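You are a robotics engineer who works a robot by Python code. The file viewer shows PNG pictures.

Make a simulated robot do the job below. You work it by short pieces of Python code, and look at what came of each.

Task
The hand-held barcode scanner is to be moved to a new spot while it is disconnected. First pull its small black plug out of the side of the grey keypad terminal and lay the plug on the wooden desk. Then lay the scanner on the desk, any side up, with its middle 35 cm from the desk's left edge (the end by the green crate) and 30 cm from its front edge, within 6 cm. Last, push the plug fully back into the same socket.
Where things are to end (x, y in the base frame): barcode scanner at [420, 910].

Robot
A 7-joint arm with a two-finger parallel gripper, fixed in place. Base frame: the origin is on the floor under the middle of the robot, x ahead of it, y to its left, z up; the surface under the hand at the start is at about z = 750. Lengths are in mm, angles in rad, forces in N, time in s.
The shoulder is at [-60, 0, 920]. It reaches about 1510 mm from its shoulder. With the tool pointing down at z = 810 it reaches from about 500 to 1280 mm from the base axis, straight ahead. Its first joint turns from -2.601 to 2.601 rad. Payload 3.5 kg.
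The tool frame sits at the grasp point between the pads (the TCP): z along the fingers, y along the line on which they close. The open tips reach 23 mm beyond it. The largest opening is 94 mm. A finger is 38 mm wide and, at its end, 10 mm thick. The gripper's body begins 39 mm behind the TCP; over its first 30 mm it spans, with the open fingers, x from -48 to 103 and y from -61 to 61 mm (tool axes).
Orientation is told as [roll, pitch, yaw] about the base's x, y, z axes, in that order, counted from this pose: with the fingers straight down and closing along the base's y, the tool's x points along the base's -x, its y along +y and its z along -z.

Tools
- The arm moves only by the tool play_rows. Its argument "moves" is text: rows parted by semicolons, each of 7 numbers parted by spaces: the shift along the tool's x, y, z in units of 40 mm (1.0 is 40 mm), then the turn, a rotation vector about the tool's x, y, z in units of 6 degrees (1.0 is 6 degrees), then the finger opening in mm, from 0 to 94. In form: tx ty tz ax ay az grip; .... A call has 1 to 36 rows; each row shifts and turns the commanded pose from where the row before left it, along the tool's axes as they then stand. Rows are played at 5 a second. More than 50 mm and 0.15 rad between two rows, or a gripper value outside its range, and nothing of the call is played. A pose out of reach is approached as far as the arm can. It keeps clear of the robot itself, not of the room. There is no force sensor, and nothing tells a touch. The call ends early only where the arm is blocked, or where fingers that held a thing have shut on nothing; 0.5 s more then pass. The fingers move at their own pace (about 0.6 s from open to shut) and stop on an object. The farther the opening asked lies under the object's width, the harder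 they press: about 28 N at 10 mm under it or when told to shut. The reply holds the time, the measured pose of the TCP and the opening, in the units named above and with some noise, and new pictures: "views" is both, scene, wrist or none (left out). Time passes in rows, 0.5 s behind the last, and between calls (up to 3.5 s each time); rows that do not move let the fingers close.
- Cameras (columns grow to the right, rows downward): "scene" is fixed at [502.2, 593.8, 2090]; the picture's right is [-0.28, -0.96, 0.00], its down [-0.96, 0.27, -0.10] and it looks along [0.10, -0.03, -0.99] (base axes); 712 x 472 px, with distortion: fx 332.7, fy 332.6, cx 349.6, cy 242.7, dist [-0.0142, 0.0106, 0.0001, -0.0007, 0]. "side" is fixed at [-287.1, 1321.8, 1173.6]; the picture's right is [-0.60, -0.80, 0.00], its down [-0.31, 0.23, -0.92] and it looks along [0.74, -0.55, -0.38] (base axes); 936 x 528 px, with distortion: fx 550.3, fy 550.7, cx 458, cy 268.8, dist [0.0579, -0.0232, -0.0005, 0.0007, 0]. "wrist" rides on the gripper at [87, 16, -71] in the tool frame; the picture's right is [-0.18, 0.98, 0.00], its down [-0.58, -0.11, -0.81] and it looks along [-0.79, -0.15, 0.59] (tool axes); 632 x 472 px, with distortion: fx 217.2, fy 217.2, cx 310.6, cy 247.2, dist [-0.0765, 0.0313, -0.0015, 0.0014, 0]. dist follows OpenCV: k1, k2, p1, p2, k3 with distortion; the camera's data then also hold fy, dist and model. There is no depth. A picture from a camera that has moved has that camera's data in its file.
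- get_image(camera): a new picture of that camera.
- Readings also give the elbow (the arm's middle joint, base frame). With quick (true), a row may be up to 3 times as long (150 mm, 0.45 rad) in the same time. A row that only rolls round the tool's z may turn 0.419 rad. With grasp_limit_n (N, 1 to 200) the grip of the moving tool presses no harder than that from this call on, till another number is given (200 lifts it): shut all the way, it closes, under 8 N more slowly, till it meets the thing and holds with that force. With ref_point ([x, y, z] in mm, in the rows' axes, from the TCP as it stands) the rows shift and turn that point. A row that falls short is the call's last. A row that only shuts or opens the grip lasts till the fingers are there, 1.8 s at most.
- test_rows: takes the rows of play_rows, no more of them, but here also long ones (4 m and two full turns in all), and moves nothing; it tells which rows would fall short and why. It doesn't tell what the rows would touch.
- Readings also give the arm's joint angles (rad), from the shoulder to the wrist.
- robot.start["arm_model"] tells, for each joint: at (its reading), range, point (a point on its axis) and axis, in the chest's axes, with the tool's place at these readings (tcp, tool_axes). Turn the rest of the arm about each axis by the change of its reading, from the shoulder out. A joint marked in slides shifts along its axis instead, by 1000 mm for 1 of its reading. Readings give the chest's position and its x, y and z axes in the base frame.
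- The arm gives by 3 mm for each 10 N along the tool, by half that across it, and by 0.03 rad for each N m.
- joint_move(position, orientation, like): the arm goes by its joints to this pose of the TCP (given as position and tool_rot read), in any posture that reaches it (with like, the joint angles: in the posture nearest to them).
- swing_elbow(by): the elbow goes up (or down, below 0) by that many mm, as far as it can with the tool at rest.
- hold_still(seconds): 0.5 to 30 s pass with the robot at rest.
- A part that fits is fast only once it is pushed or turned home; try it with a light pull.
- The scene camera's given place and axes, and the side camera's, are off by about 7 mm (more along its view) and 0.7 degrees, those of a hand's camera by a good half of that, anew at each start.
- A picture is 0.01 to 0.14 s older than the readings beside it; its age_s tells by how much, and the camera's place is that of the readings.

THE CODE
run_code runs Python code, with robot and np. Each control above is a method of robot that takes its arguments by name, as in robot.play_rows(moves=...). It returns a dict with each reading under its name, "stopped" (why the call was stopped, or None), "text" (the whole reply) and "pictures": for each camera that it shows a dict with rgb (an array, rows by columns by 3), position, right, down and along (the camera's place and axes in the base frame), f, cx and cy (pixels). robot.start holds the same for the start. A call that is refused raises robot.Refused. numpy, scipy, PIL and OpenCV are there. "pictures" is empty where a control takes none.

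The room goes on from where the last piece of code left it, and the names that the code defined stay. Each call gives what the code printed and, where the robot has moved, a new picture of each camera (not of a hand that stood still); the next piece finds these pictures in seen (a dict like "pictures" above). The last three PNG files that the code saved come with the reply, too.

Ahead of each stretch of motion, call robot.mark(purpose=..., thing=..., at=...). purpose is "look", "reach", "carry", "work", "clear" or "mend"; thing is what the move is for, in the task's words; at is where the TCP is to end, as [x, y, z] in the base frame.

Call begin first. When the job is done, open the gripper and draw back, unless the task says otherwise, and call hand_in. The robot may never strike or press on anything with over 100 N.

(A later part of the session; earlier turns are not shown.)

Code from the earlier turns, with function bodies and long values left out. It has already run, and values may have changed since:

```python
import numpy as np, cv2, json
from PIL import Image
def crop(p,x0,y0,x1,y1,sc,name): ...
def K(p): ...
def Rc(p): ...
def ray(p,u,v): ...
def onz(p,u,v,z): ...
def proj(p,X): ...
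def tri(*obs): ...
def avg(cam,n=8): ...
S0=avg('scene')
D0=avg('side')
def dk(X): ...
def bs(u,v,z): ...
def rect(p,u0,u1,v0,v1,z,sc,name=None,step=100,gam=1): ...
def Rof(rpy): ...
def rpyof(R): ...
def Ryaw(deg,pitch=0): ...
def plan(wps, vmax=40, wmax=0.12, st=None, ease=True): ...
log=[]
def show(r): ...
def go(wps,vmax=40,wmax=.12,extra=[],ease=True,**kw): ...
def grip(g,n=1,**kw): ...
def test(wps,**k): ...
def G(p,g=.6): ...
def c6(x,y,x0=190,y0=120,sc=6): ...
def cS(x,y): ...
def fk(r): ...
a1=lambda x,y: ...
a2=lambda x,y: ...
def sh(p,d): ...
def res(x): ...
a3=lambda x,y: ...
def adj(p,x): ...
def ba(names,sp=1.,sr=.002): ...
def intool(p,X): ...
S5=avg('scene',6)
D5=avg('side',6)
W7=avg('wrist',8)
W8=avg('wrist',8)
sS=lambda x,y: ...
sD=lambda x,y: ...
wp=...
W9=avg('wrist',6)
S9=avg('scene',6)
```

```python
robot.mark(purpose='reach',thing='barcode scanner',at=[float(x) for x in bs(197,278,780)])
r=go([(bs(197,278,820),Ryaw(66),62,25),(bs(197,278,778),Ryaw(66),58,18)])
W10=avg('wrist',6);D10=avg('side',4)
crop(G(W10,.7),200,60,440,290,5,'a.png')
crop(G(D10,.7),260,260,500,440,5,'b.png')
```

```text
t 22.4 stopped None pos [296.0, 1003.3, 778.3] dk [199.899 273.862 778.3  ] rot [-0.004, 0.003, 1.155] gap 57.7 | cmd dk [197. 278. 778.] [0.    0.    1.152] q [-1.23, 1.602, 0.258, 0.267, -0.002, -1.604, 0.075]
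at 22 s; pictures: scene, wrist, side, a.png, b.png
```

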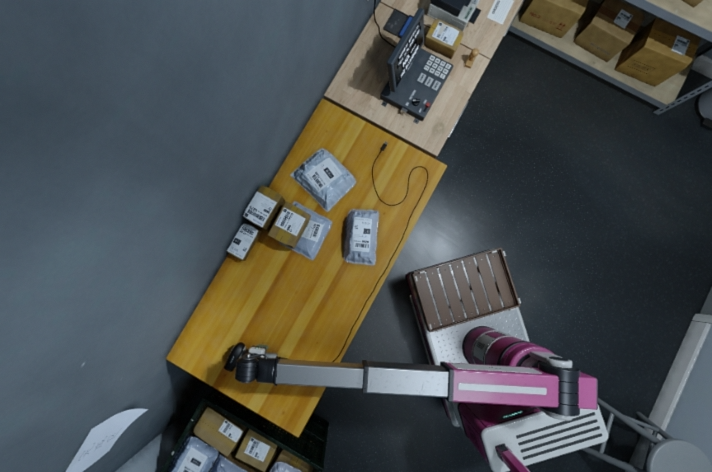

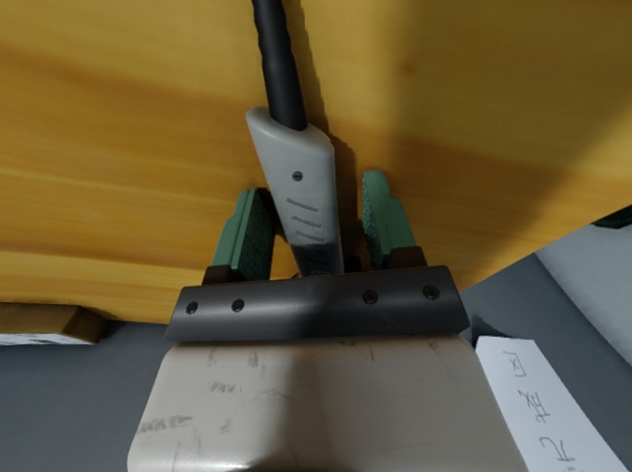

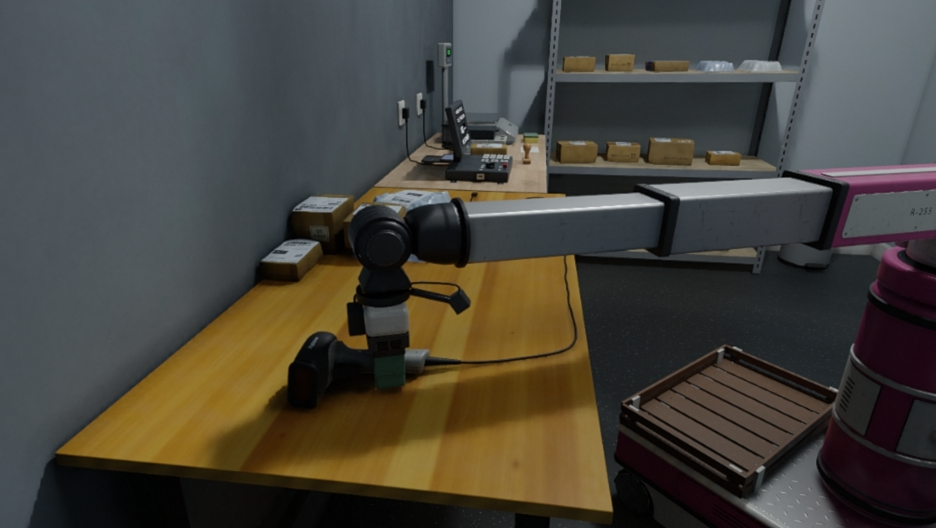

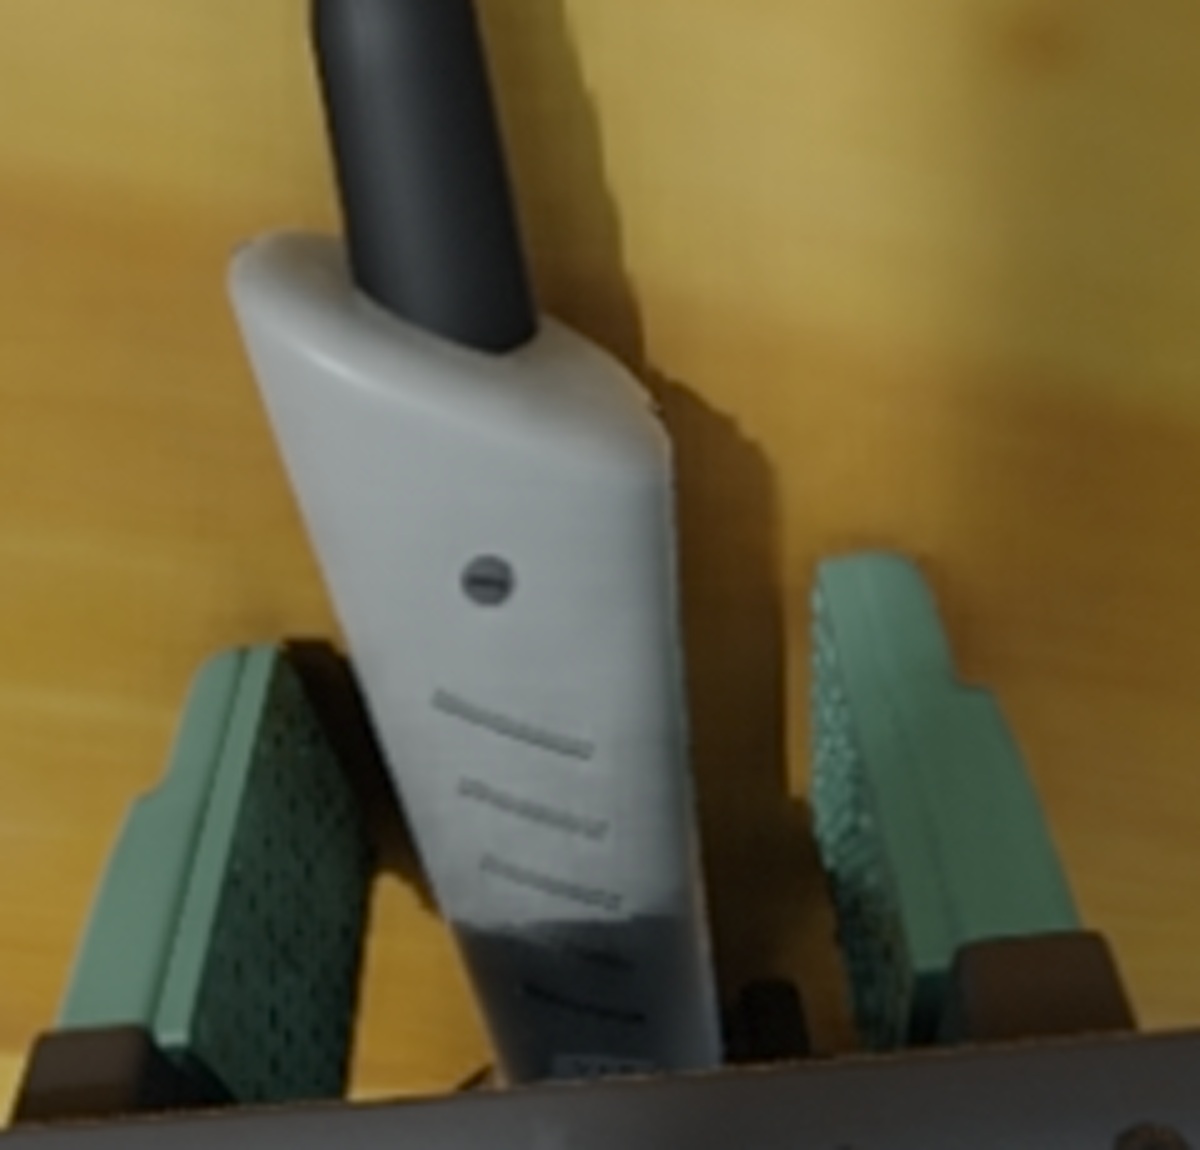

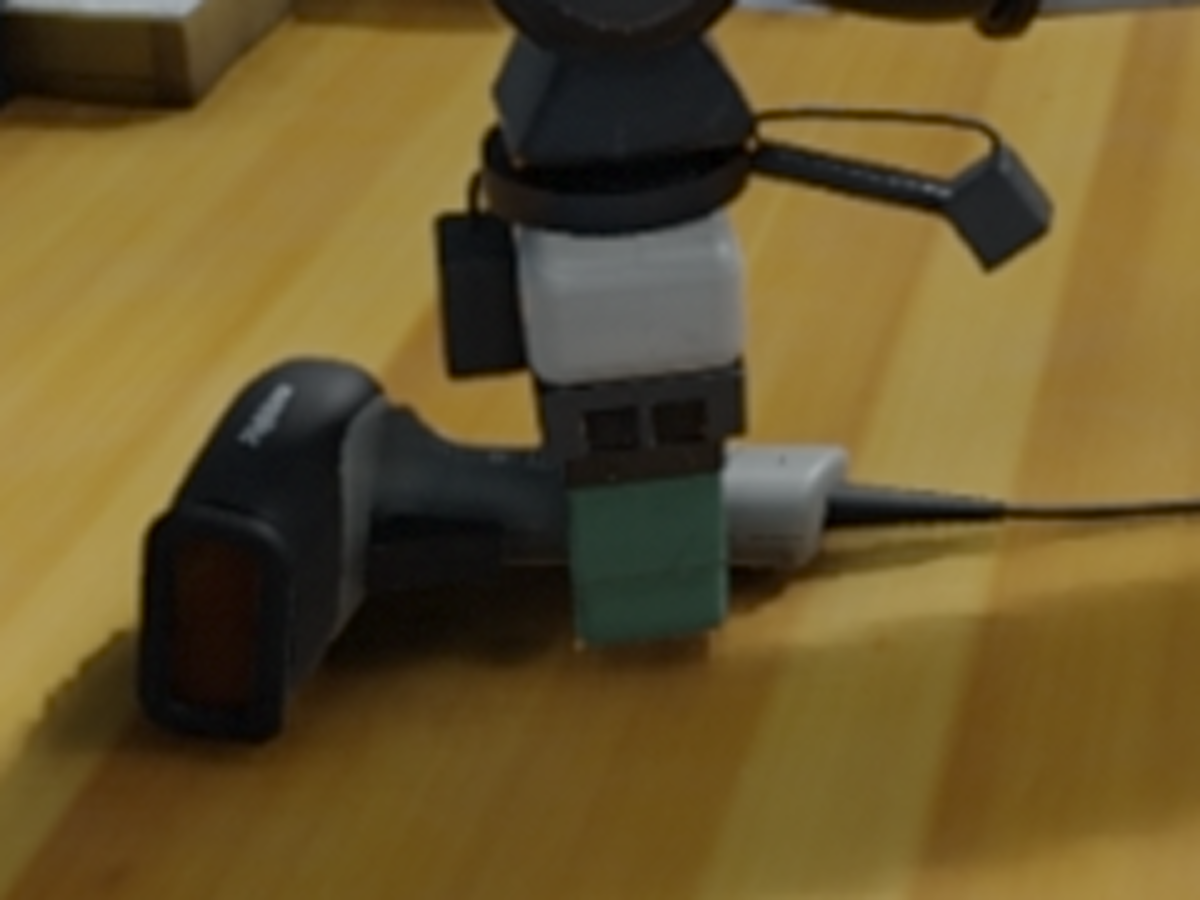

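```python
r=grip(0)
W11=avg('wrist',4)
assert 22<r['finger_gap']<40
robot.mark(purpose='carry',thing='barcode scanner',at=[float(x) for x in bs(323,254,779)])
r=go([(bs(200,281,820),Ryaw(64),0,16),(bs(262,288,826),Ryaw(32),0,20),(bs(323,254,812),Ryaw(-2),0,20)],wmax=.12)
W12=avg('wrist',4);D12=avg('side',4);S12=avg('scene',4)
crop(G(D12,.7),280,220,620,440,4,'a.png')
rect(S12,-50,1500,-100,700,742,.9,'b.png')
```

```text
t 24.0 stopped None pos [295.6, 1003.5, 778.0] dk [199.475 273.721 778.   ] rot [-0.001, -0.003, 1.15] gap 33.0 | cmd dk [197. 278. 778.] [0.    0.    1.152] q [-1.23, 1.6, 0.258, 0.265, 0.002, -1.597, 0.08]
t 28.1 stopped None pos [367.7, 898.2, 810.9] dk [324.916 250.245 810.9  ] rot [-0.004, 0.004, -0.026] gap 33.5 | cmd dk [323. 254. 812.] [ 0.     0.    -0.035] q [-1.126, 1.637, 0.225, 0.232, 0.002, -1.641, 1.15]
at 28 s; pictures: scene, wrist, side, a.png, b.png
```

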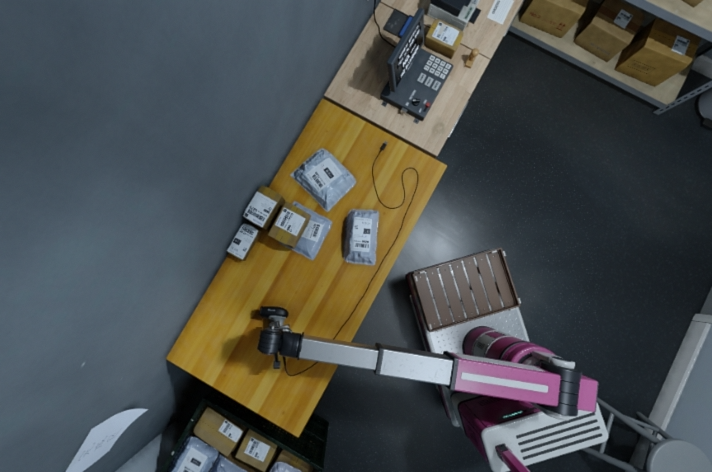

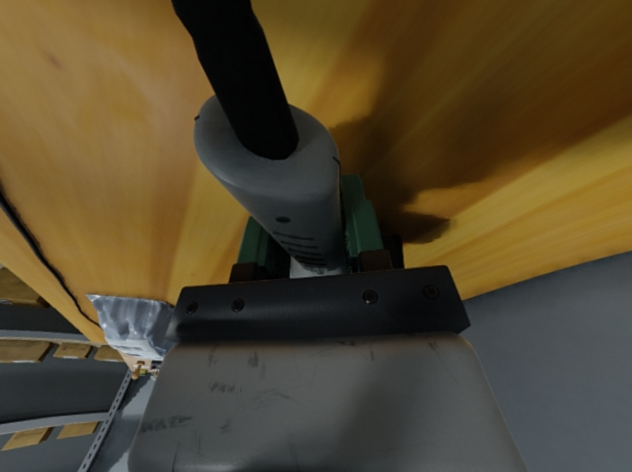

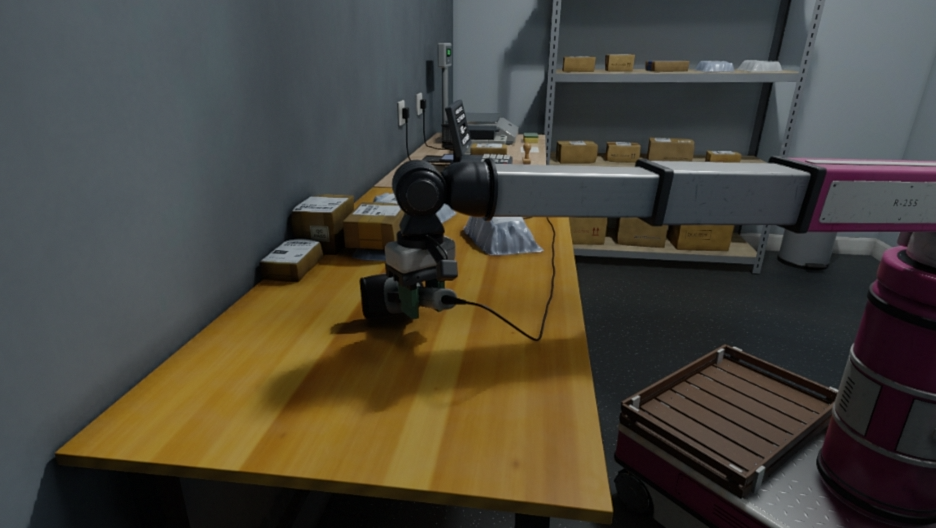

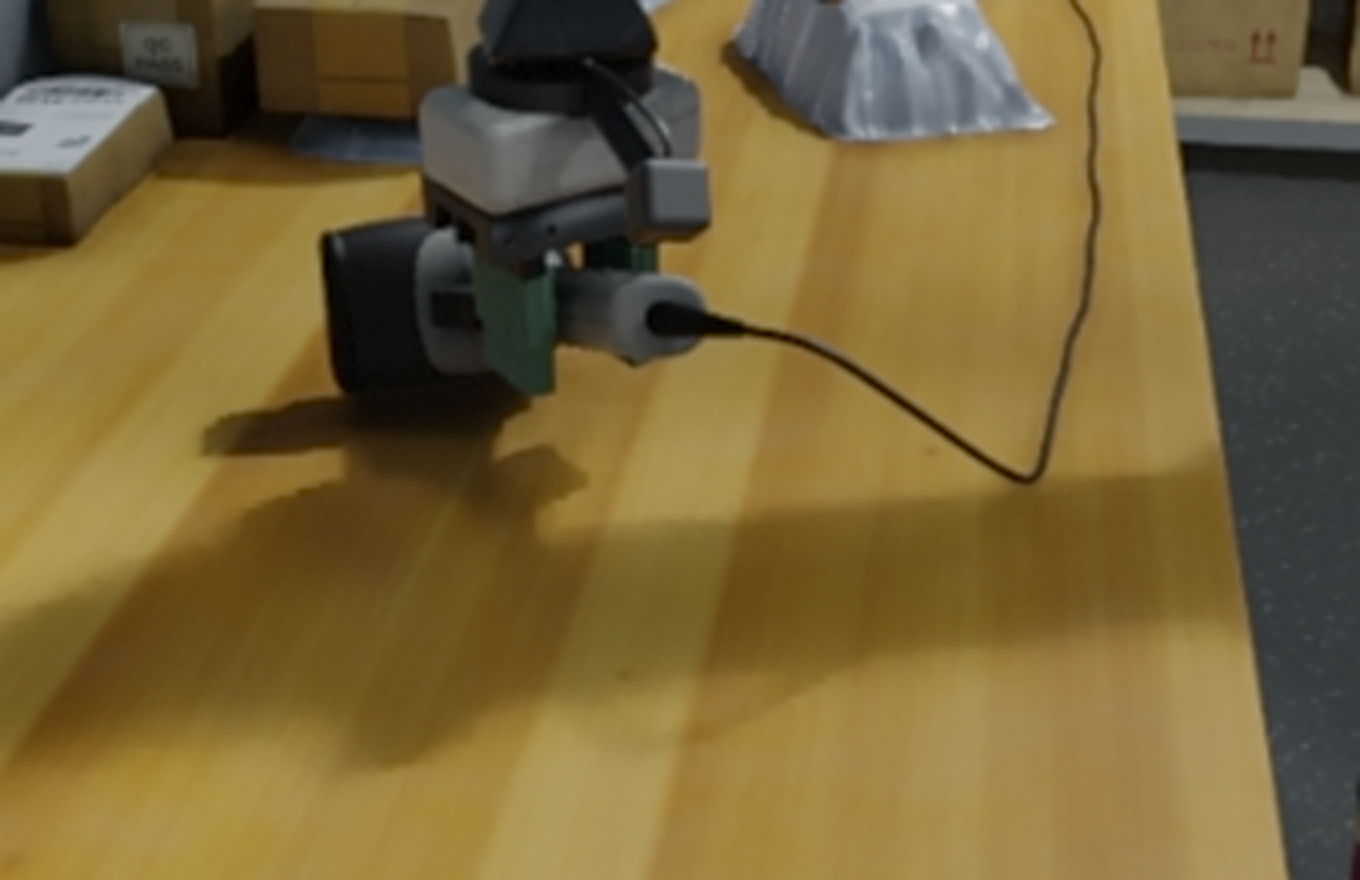

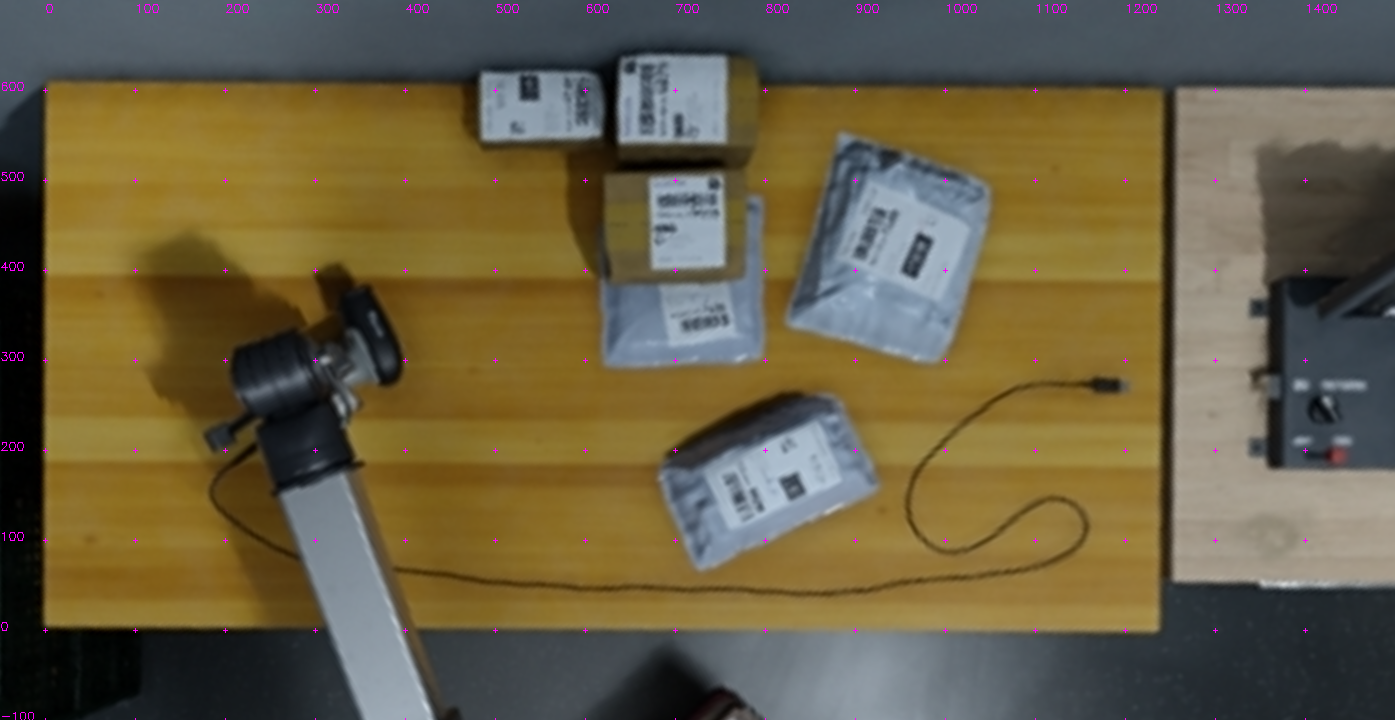

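```python
r=go([(bs(322,254,780),Ryaw(-2),0,6)])
W13=avg('wrist',4);D13=avg('side',4)
crop(G(D13,.7),280,220,620,440,4,'a.png')
Image.fromarray(cv2.resize(np.hstack([G(w,.7)[40:290,200:420] for w in (W11,W12,W13)]),None,fx=2.4,fy=2.4,interpolation=cv2.INTER_CUBIC)).save('b.png')
```

```text
t 30.3 stopped None pos [366.7, 898.2, 781.9] dk [324.208 249.538 781.9  ] rot [-0.004, -0.006, -0.027] gap 8.7 | cmd dk [322. 254. 780.] [ 0.     0.    -0.035] q [-1.127, 1.607, 0.223, 0.23, -0.005, -1.606, 1.155]
at 30 s; pictures: scene, wrist, side, a.png, b.png
```

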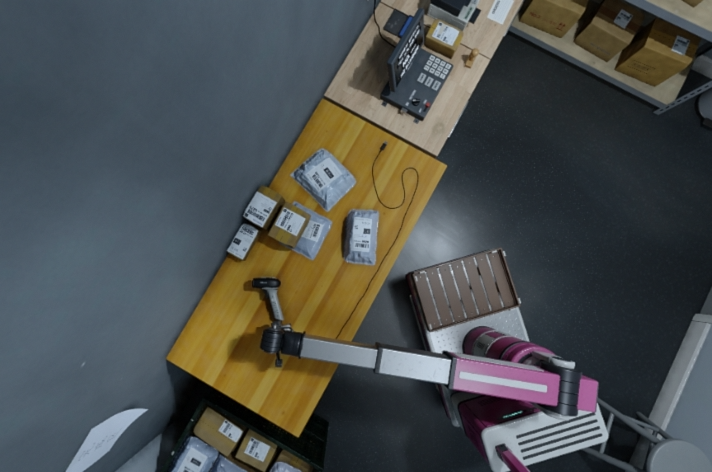

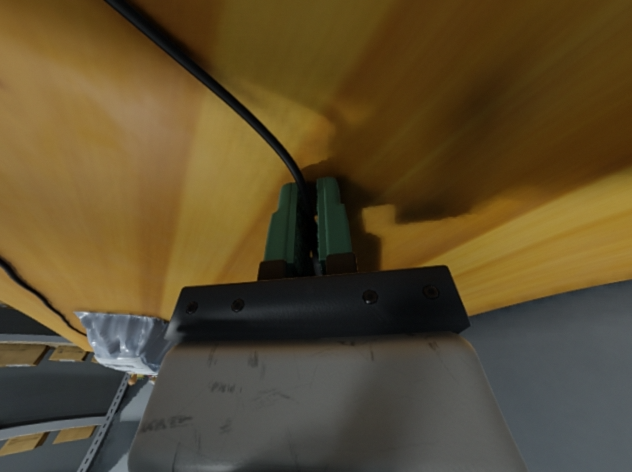

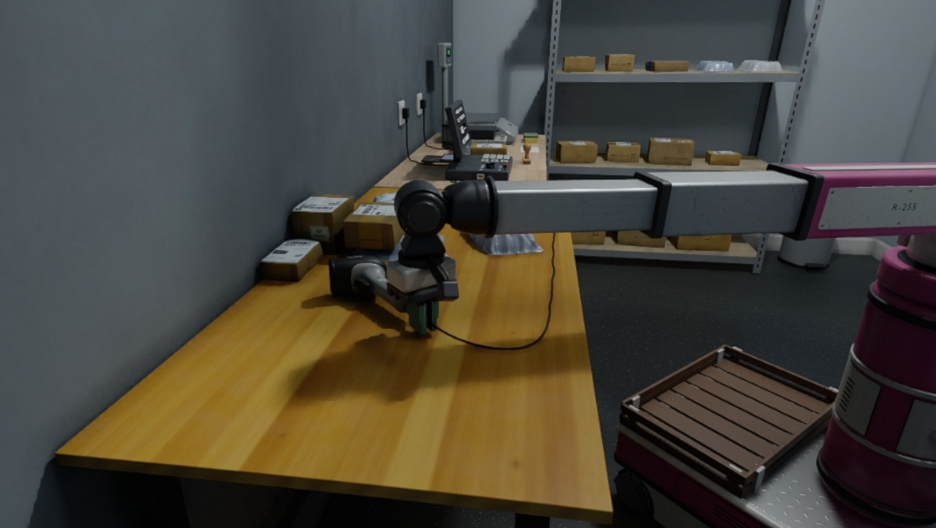

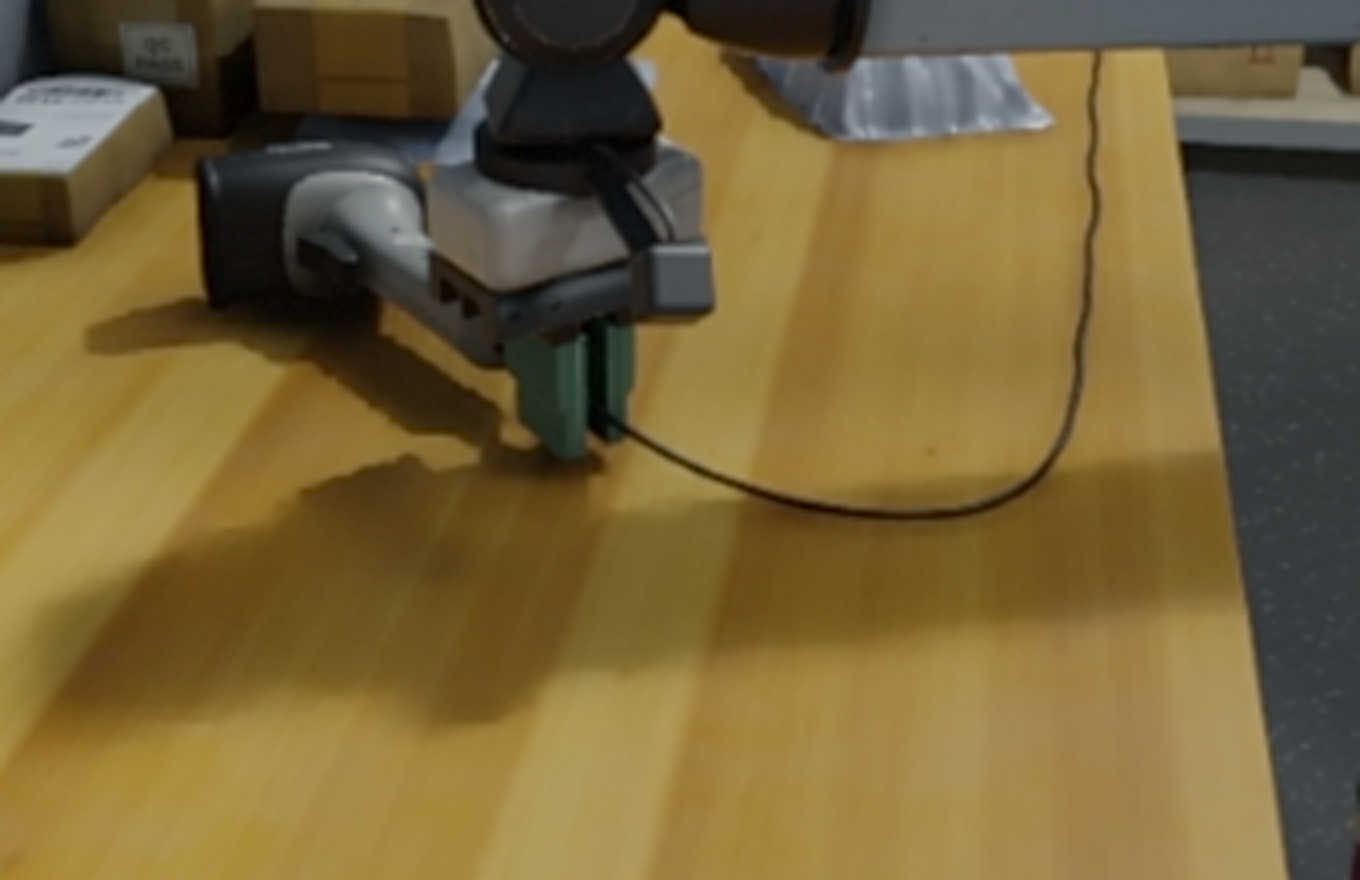

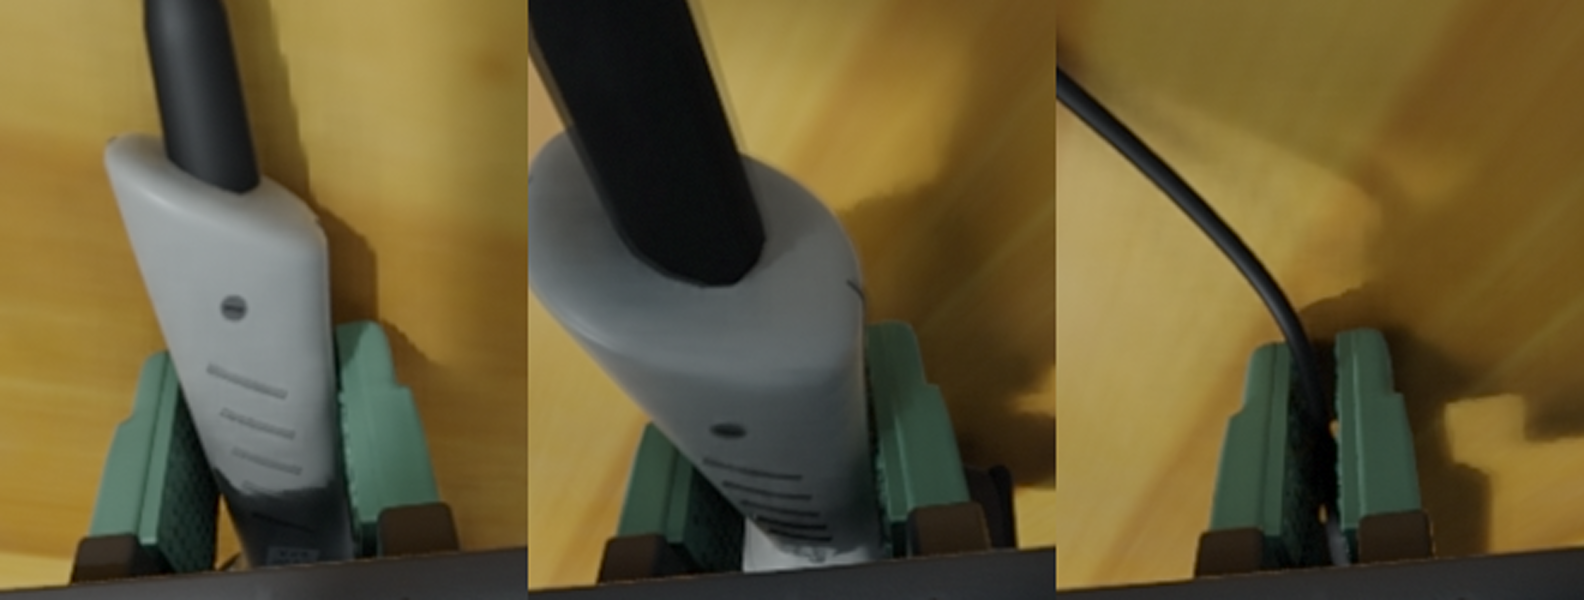

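```python
S13=avg('scene',8);D13=avg('side',6)
rect(S13,240,540,170,500,770,3.5,'a.png',step=20)
crop(G(D13,.6),310,235,470,355,8,'b.png')
crop(G(S13,.8),235,265,305,345,12,'c.png')
print(log[-1]['text'])
```

```text
t: 30.3
position: [366.7, 898.2, 781.9]
tool_rot: [-0.004, -0.006, -0.027]
finger_gap: 8.7
joint angles: [-1.127, 1.607, 0.223, 0.23, -0.005, -1.606, 1.155]
elbow: [322.6, 807.8, 949.2]
joints allow a turn about the tool's z of: [1.745, -4.014]
chest position: [-59.7, 1.2, 918.9]
chest axes: [[1.0, 0.0, 0.0005], [0.0, 1.0, -0.0017], [-0.0005, 0.0017, 1.0]]
at 30 s; pictures: a.png, b.png, c.png
```

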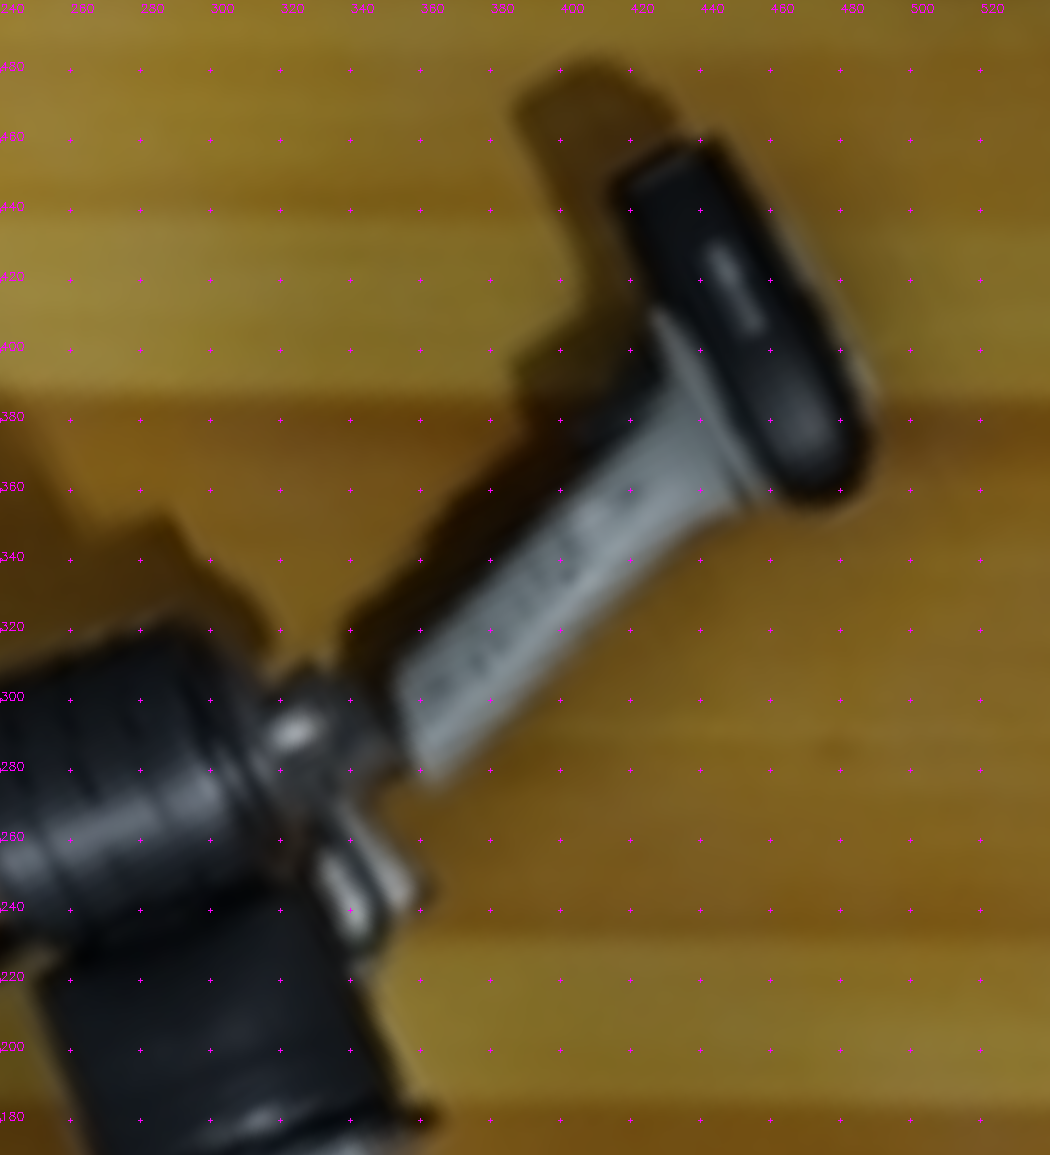

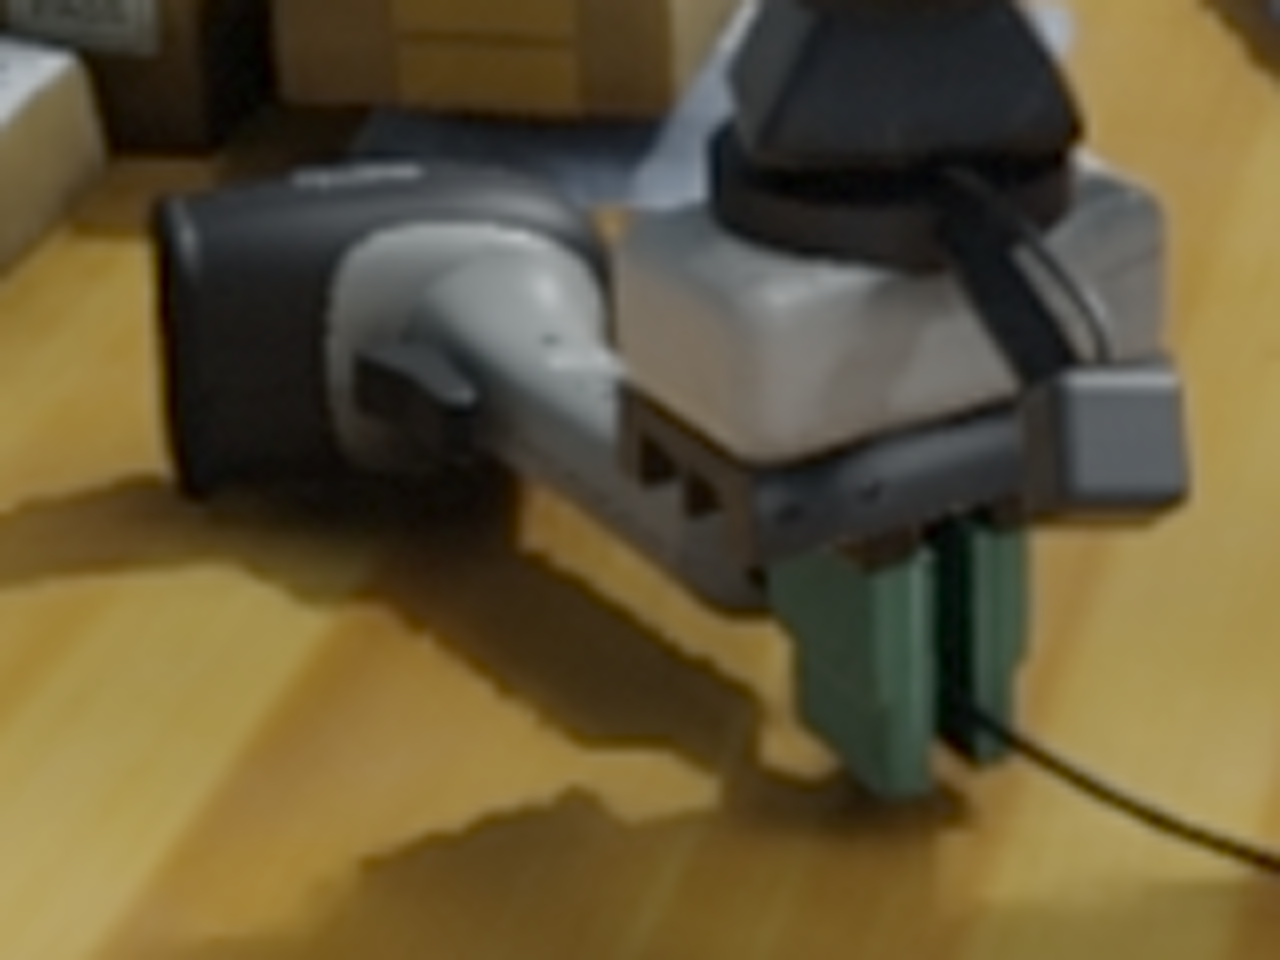

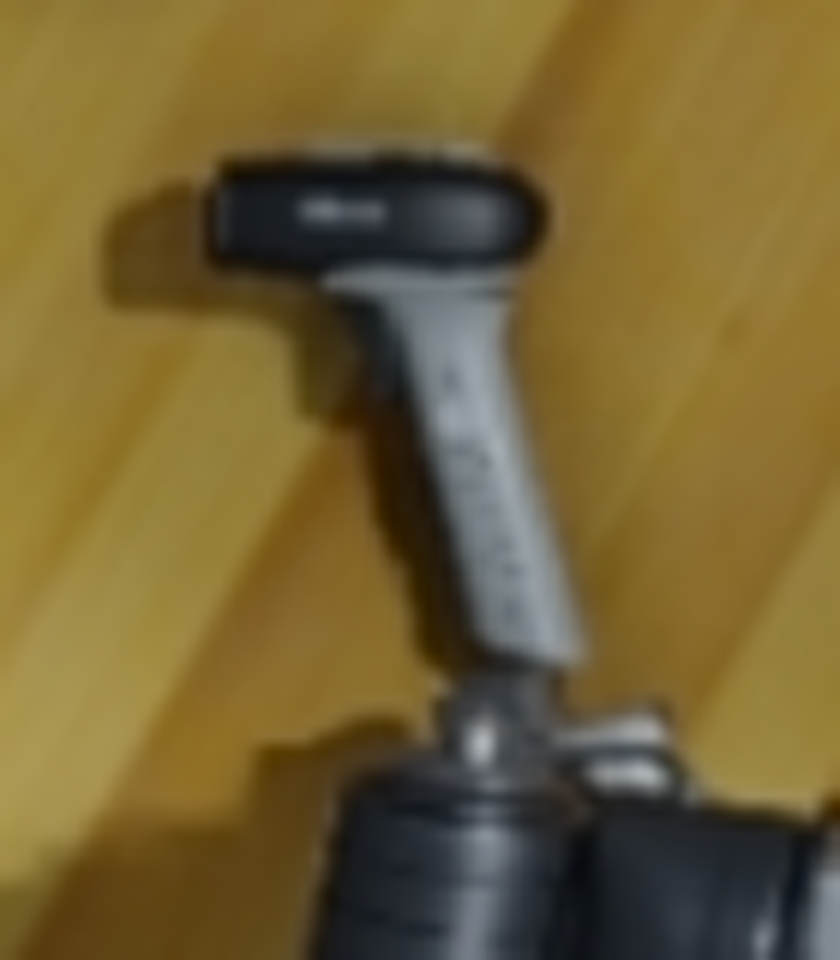

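```python
robot.mark(purpose='mend',thing='barcode scanner',at=[float(x) for x in bs(397,328,779)])
r=go([(bs(322,254,775.5),Ryaw(-2),0,6)],extra=['0 0 0 0 0 0 20','0 0 0 0 0 0 60'])
W14=avg('wrist',4);S14=avg('scene',8);D14=avg('side',4)
rect(S14,240,540,170,500,765,3.5,'a.png',step=20)
crop(G(D14,.6),310,235,470,355,8,'b.png')
rect(W14,240,540,170,500,765,3.5,'c.png',step=20,gam=.6)
```

```text
t 31.4 stopped None pos [366.4, 898.5, 776.9] dk [323.784 249.538 776.9  ] rot [-0.004, -0.003, -0.031] gap 60.0 | cmd dk [322.  254.  775.5] [ 0.     0.    -0.035] q [-1.127, 1.602, 0.223, 0.23, -0.002, -1.604, 1.159]
at 31 s; pictures: scene, wrist, side, a.png, b.png, c.png
```

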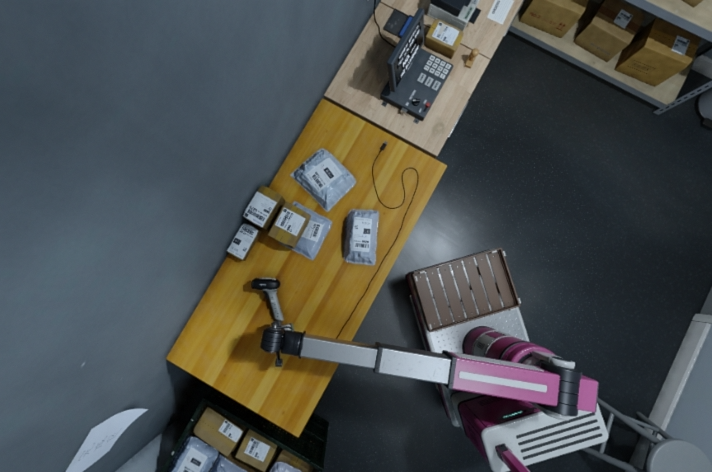

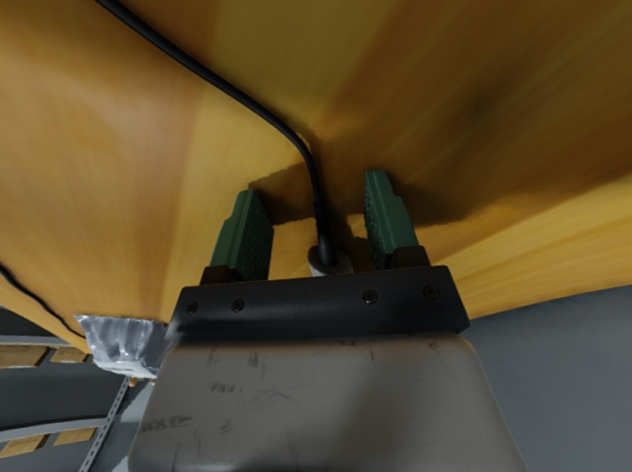

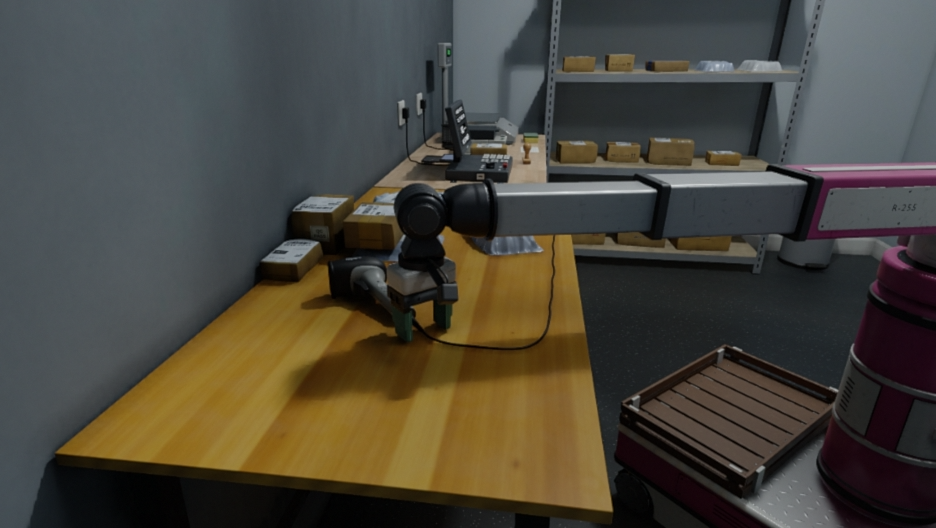

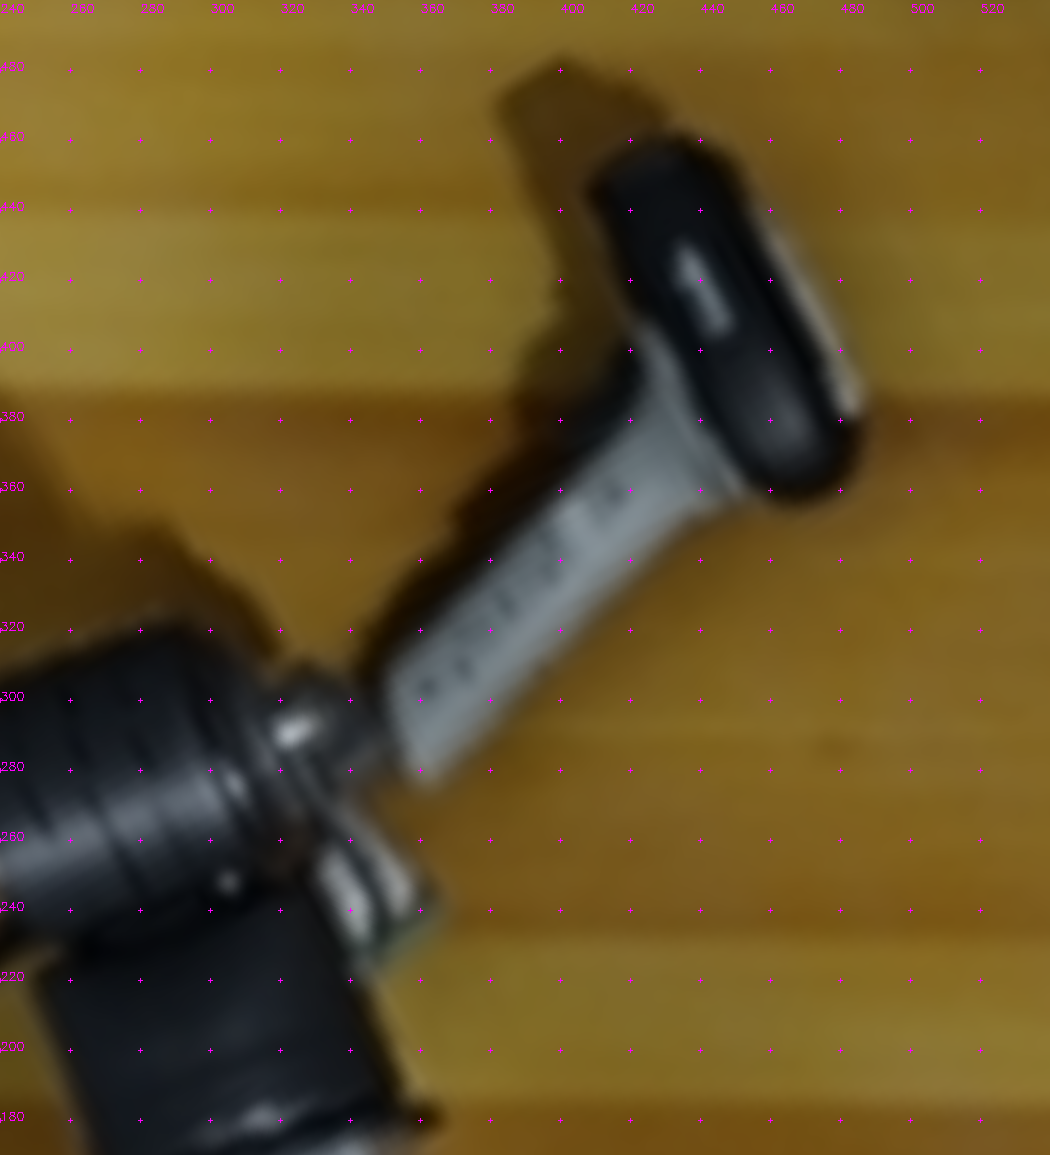

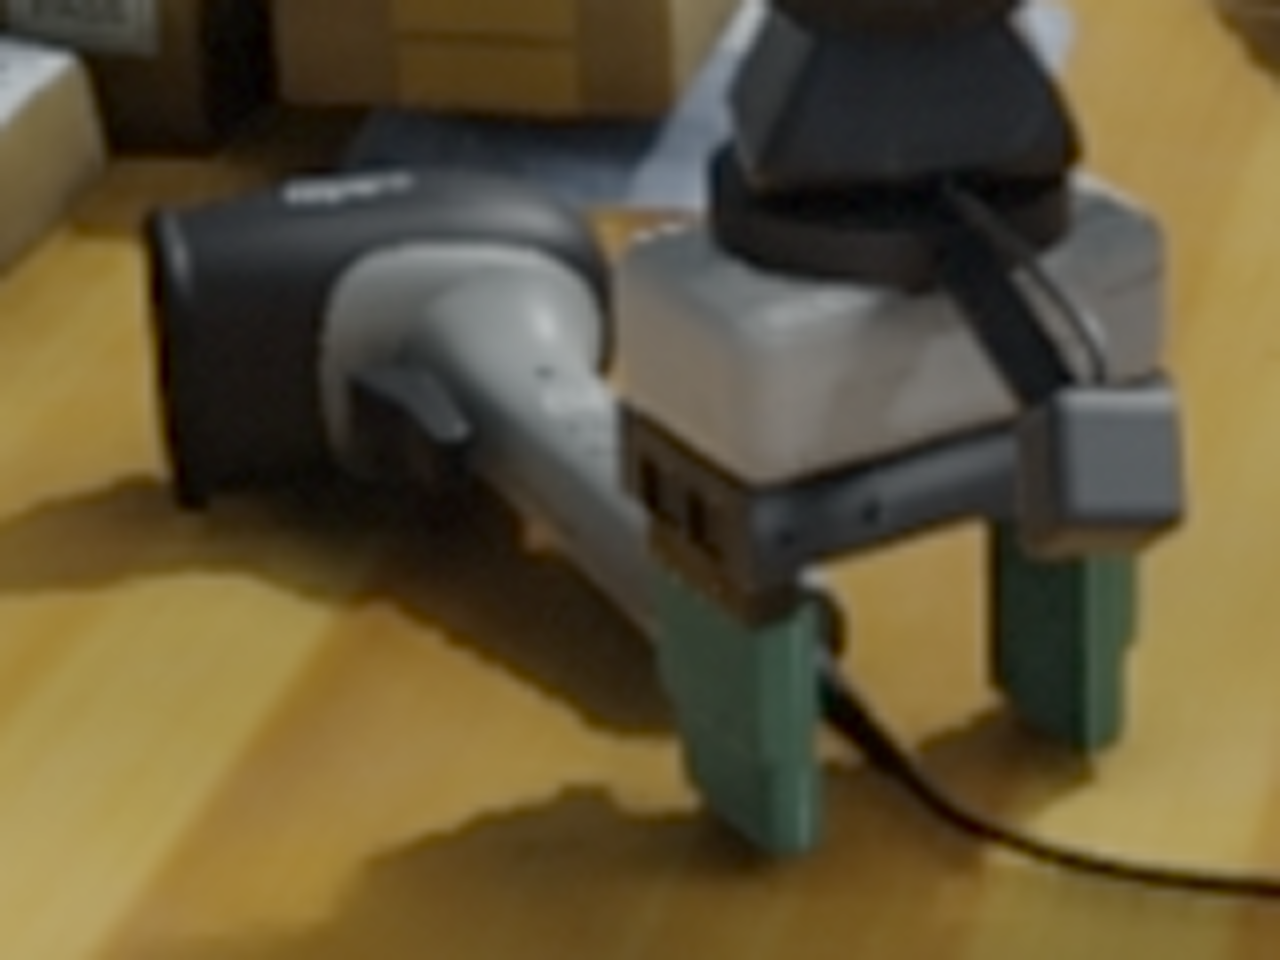

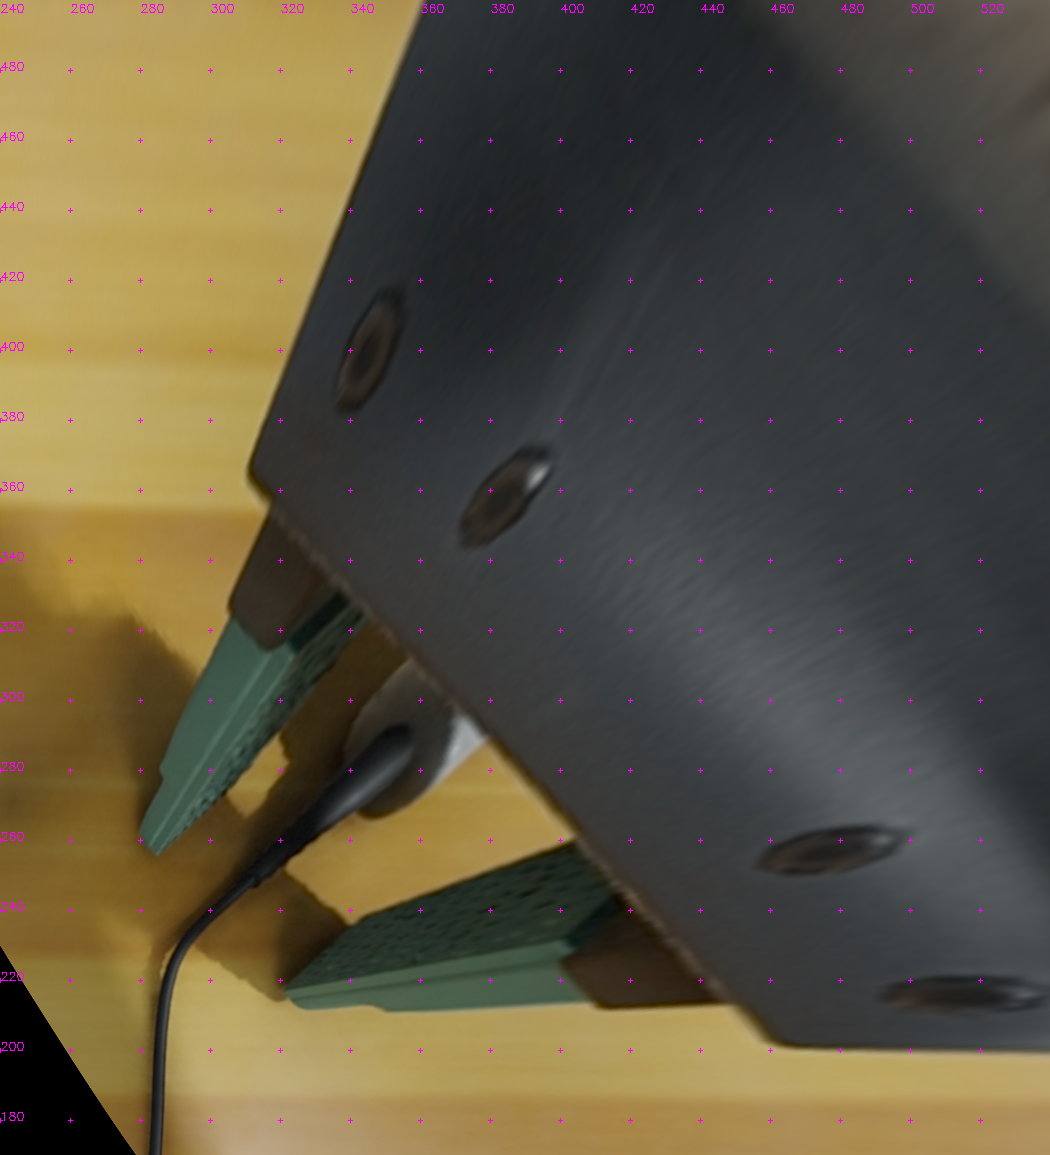

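```python
robot.mark(purpose='mend',thing='barcode scanner',at=[float(x) for x in bs(386,323,779)])
r=go([(bs(340,278,781),Ryaw(-1),66,20),(bs(385,327,778),Ryaw(0),62,20)])
W15=avg('wrist',4);D15=avg('side',4)
crop(G(D15,.6),310,215,470,335,8,'b.png')
rect(W15,300,500,230,430,775,5,'c.png',step=20,gam=.6)
Image.fromarray(cv2.resize(np.hstack([G(w,.7)[40:290,200:420] for w in (W10,W15)]),None,fx=3.4,fy=3.4,interpolation=cv2.INTER_CUBIC)).save('a.png')
```

```text
t 33.2 stopped None pos [463.6, 907.0, 779.1] dk [386.505 324.279 779.1  ] rot [-0.007, -0.002, 0.0] gap 63.7 | cmd dk [385. 327. 778.] [0. 0. 0.] q [-1.047, 1.602, 0.25, 0.257, -0.003, -1.606, 1.047]
at 33 s; pictures: scene, wrist, side, b.png, c.png, a.png
```

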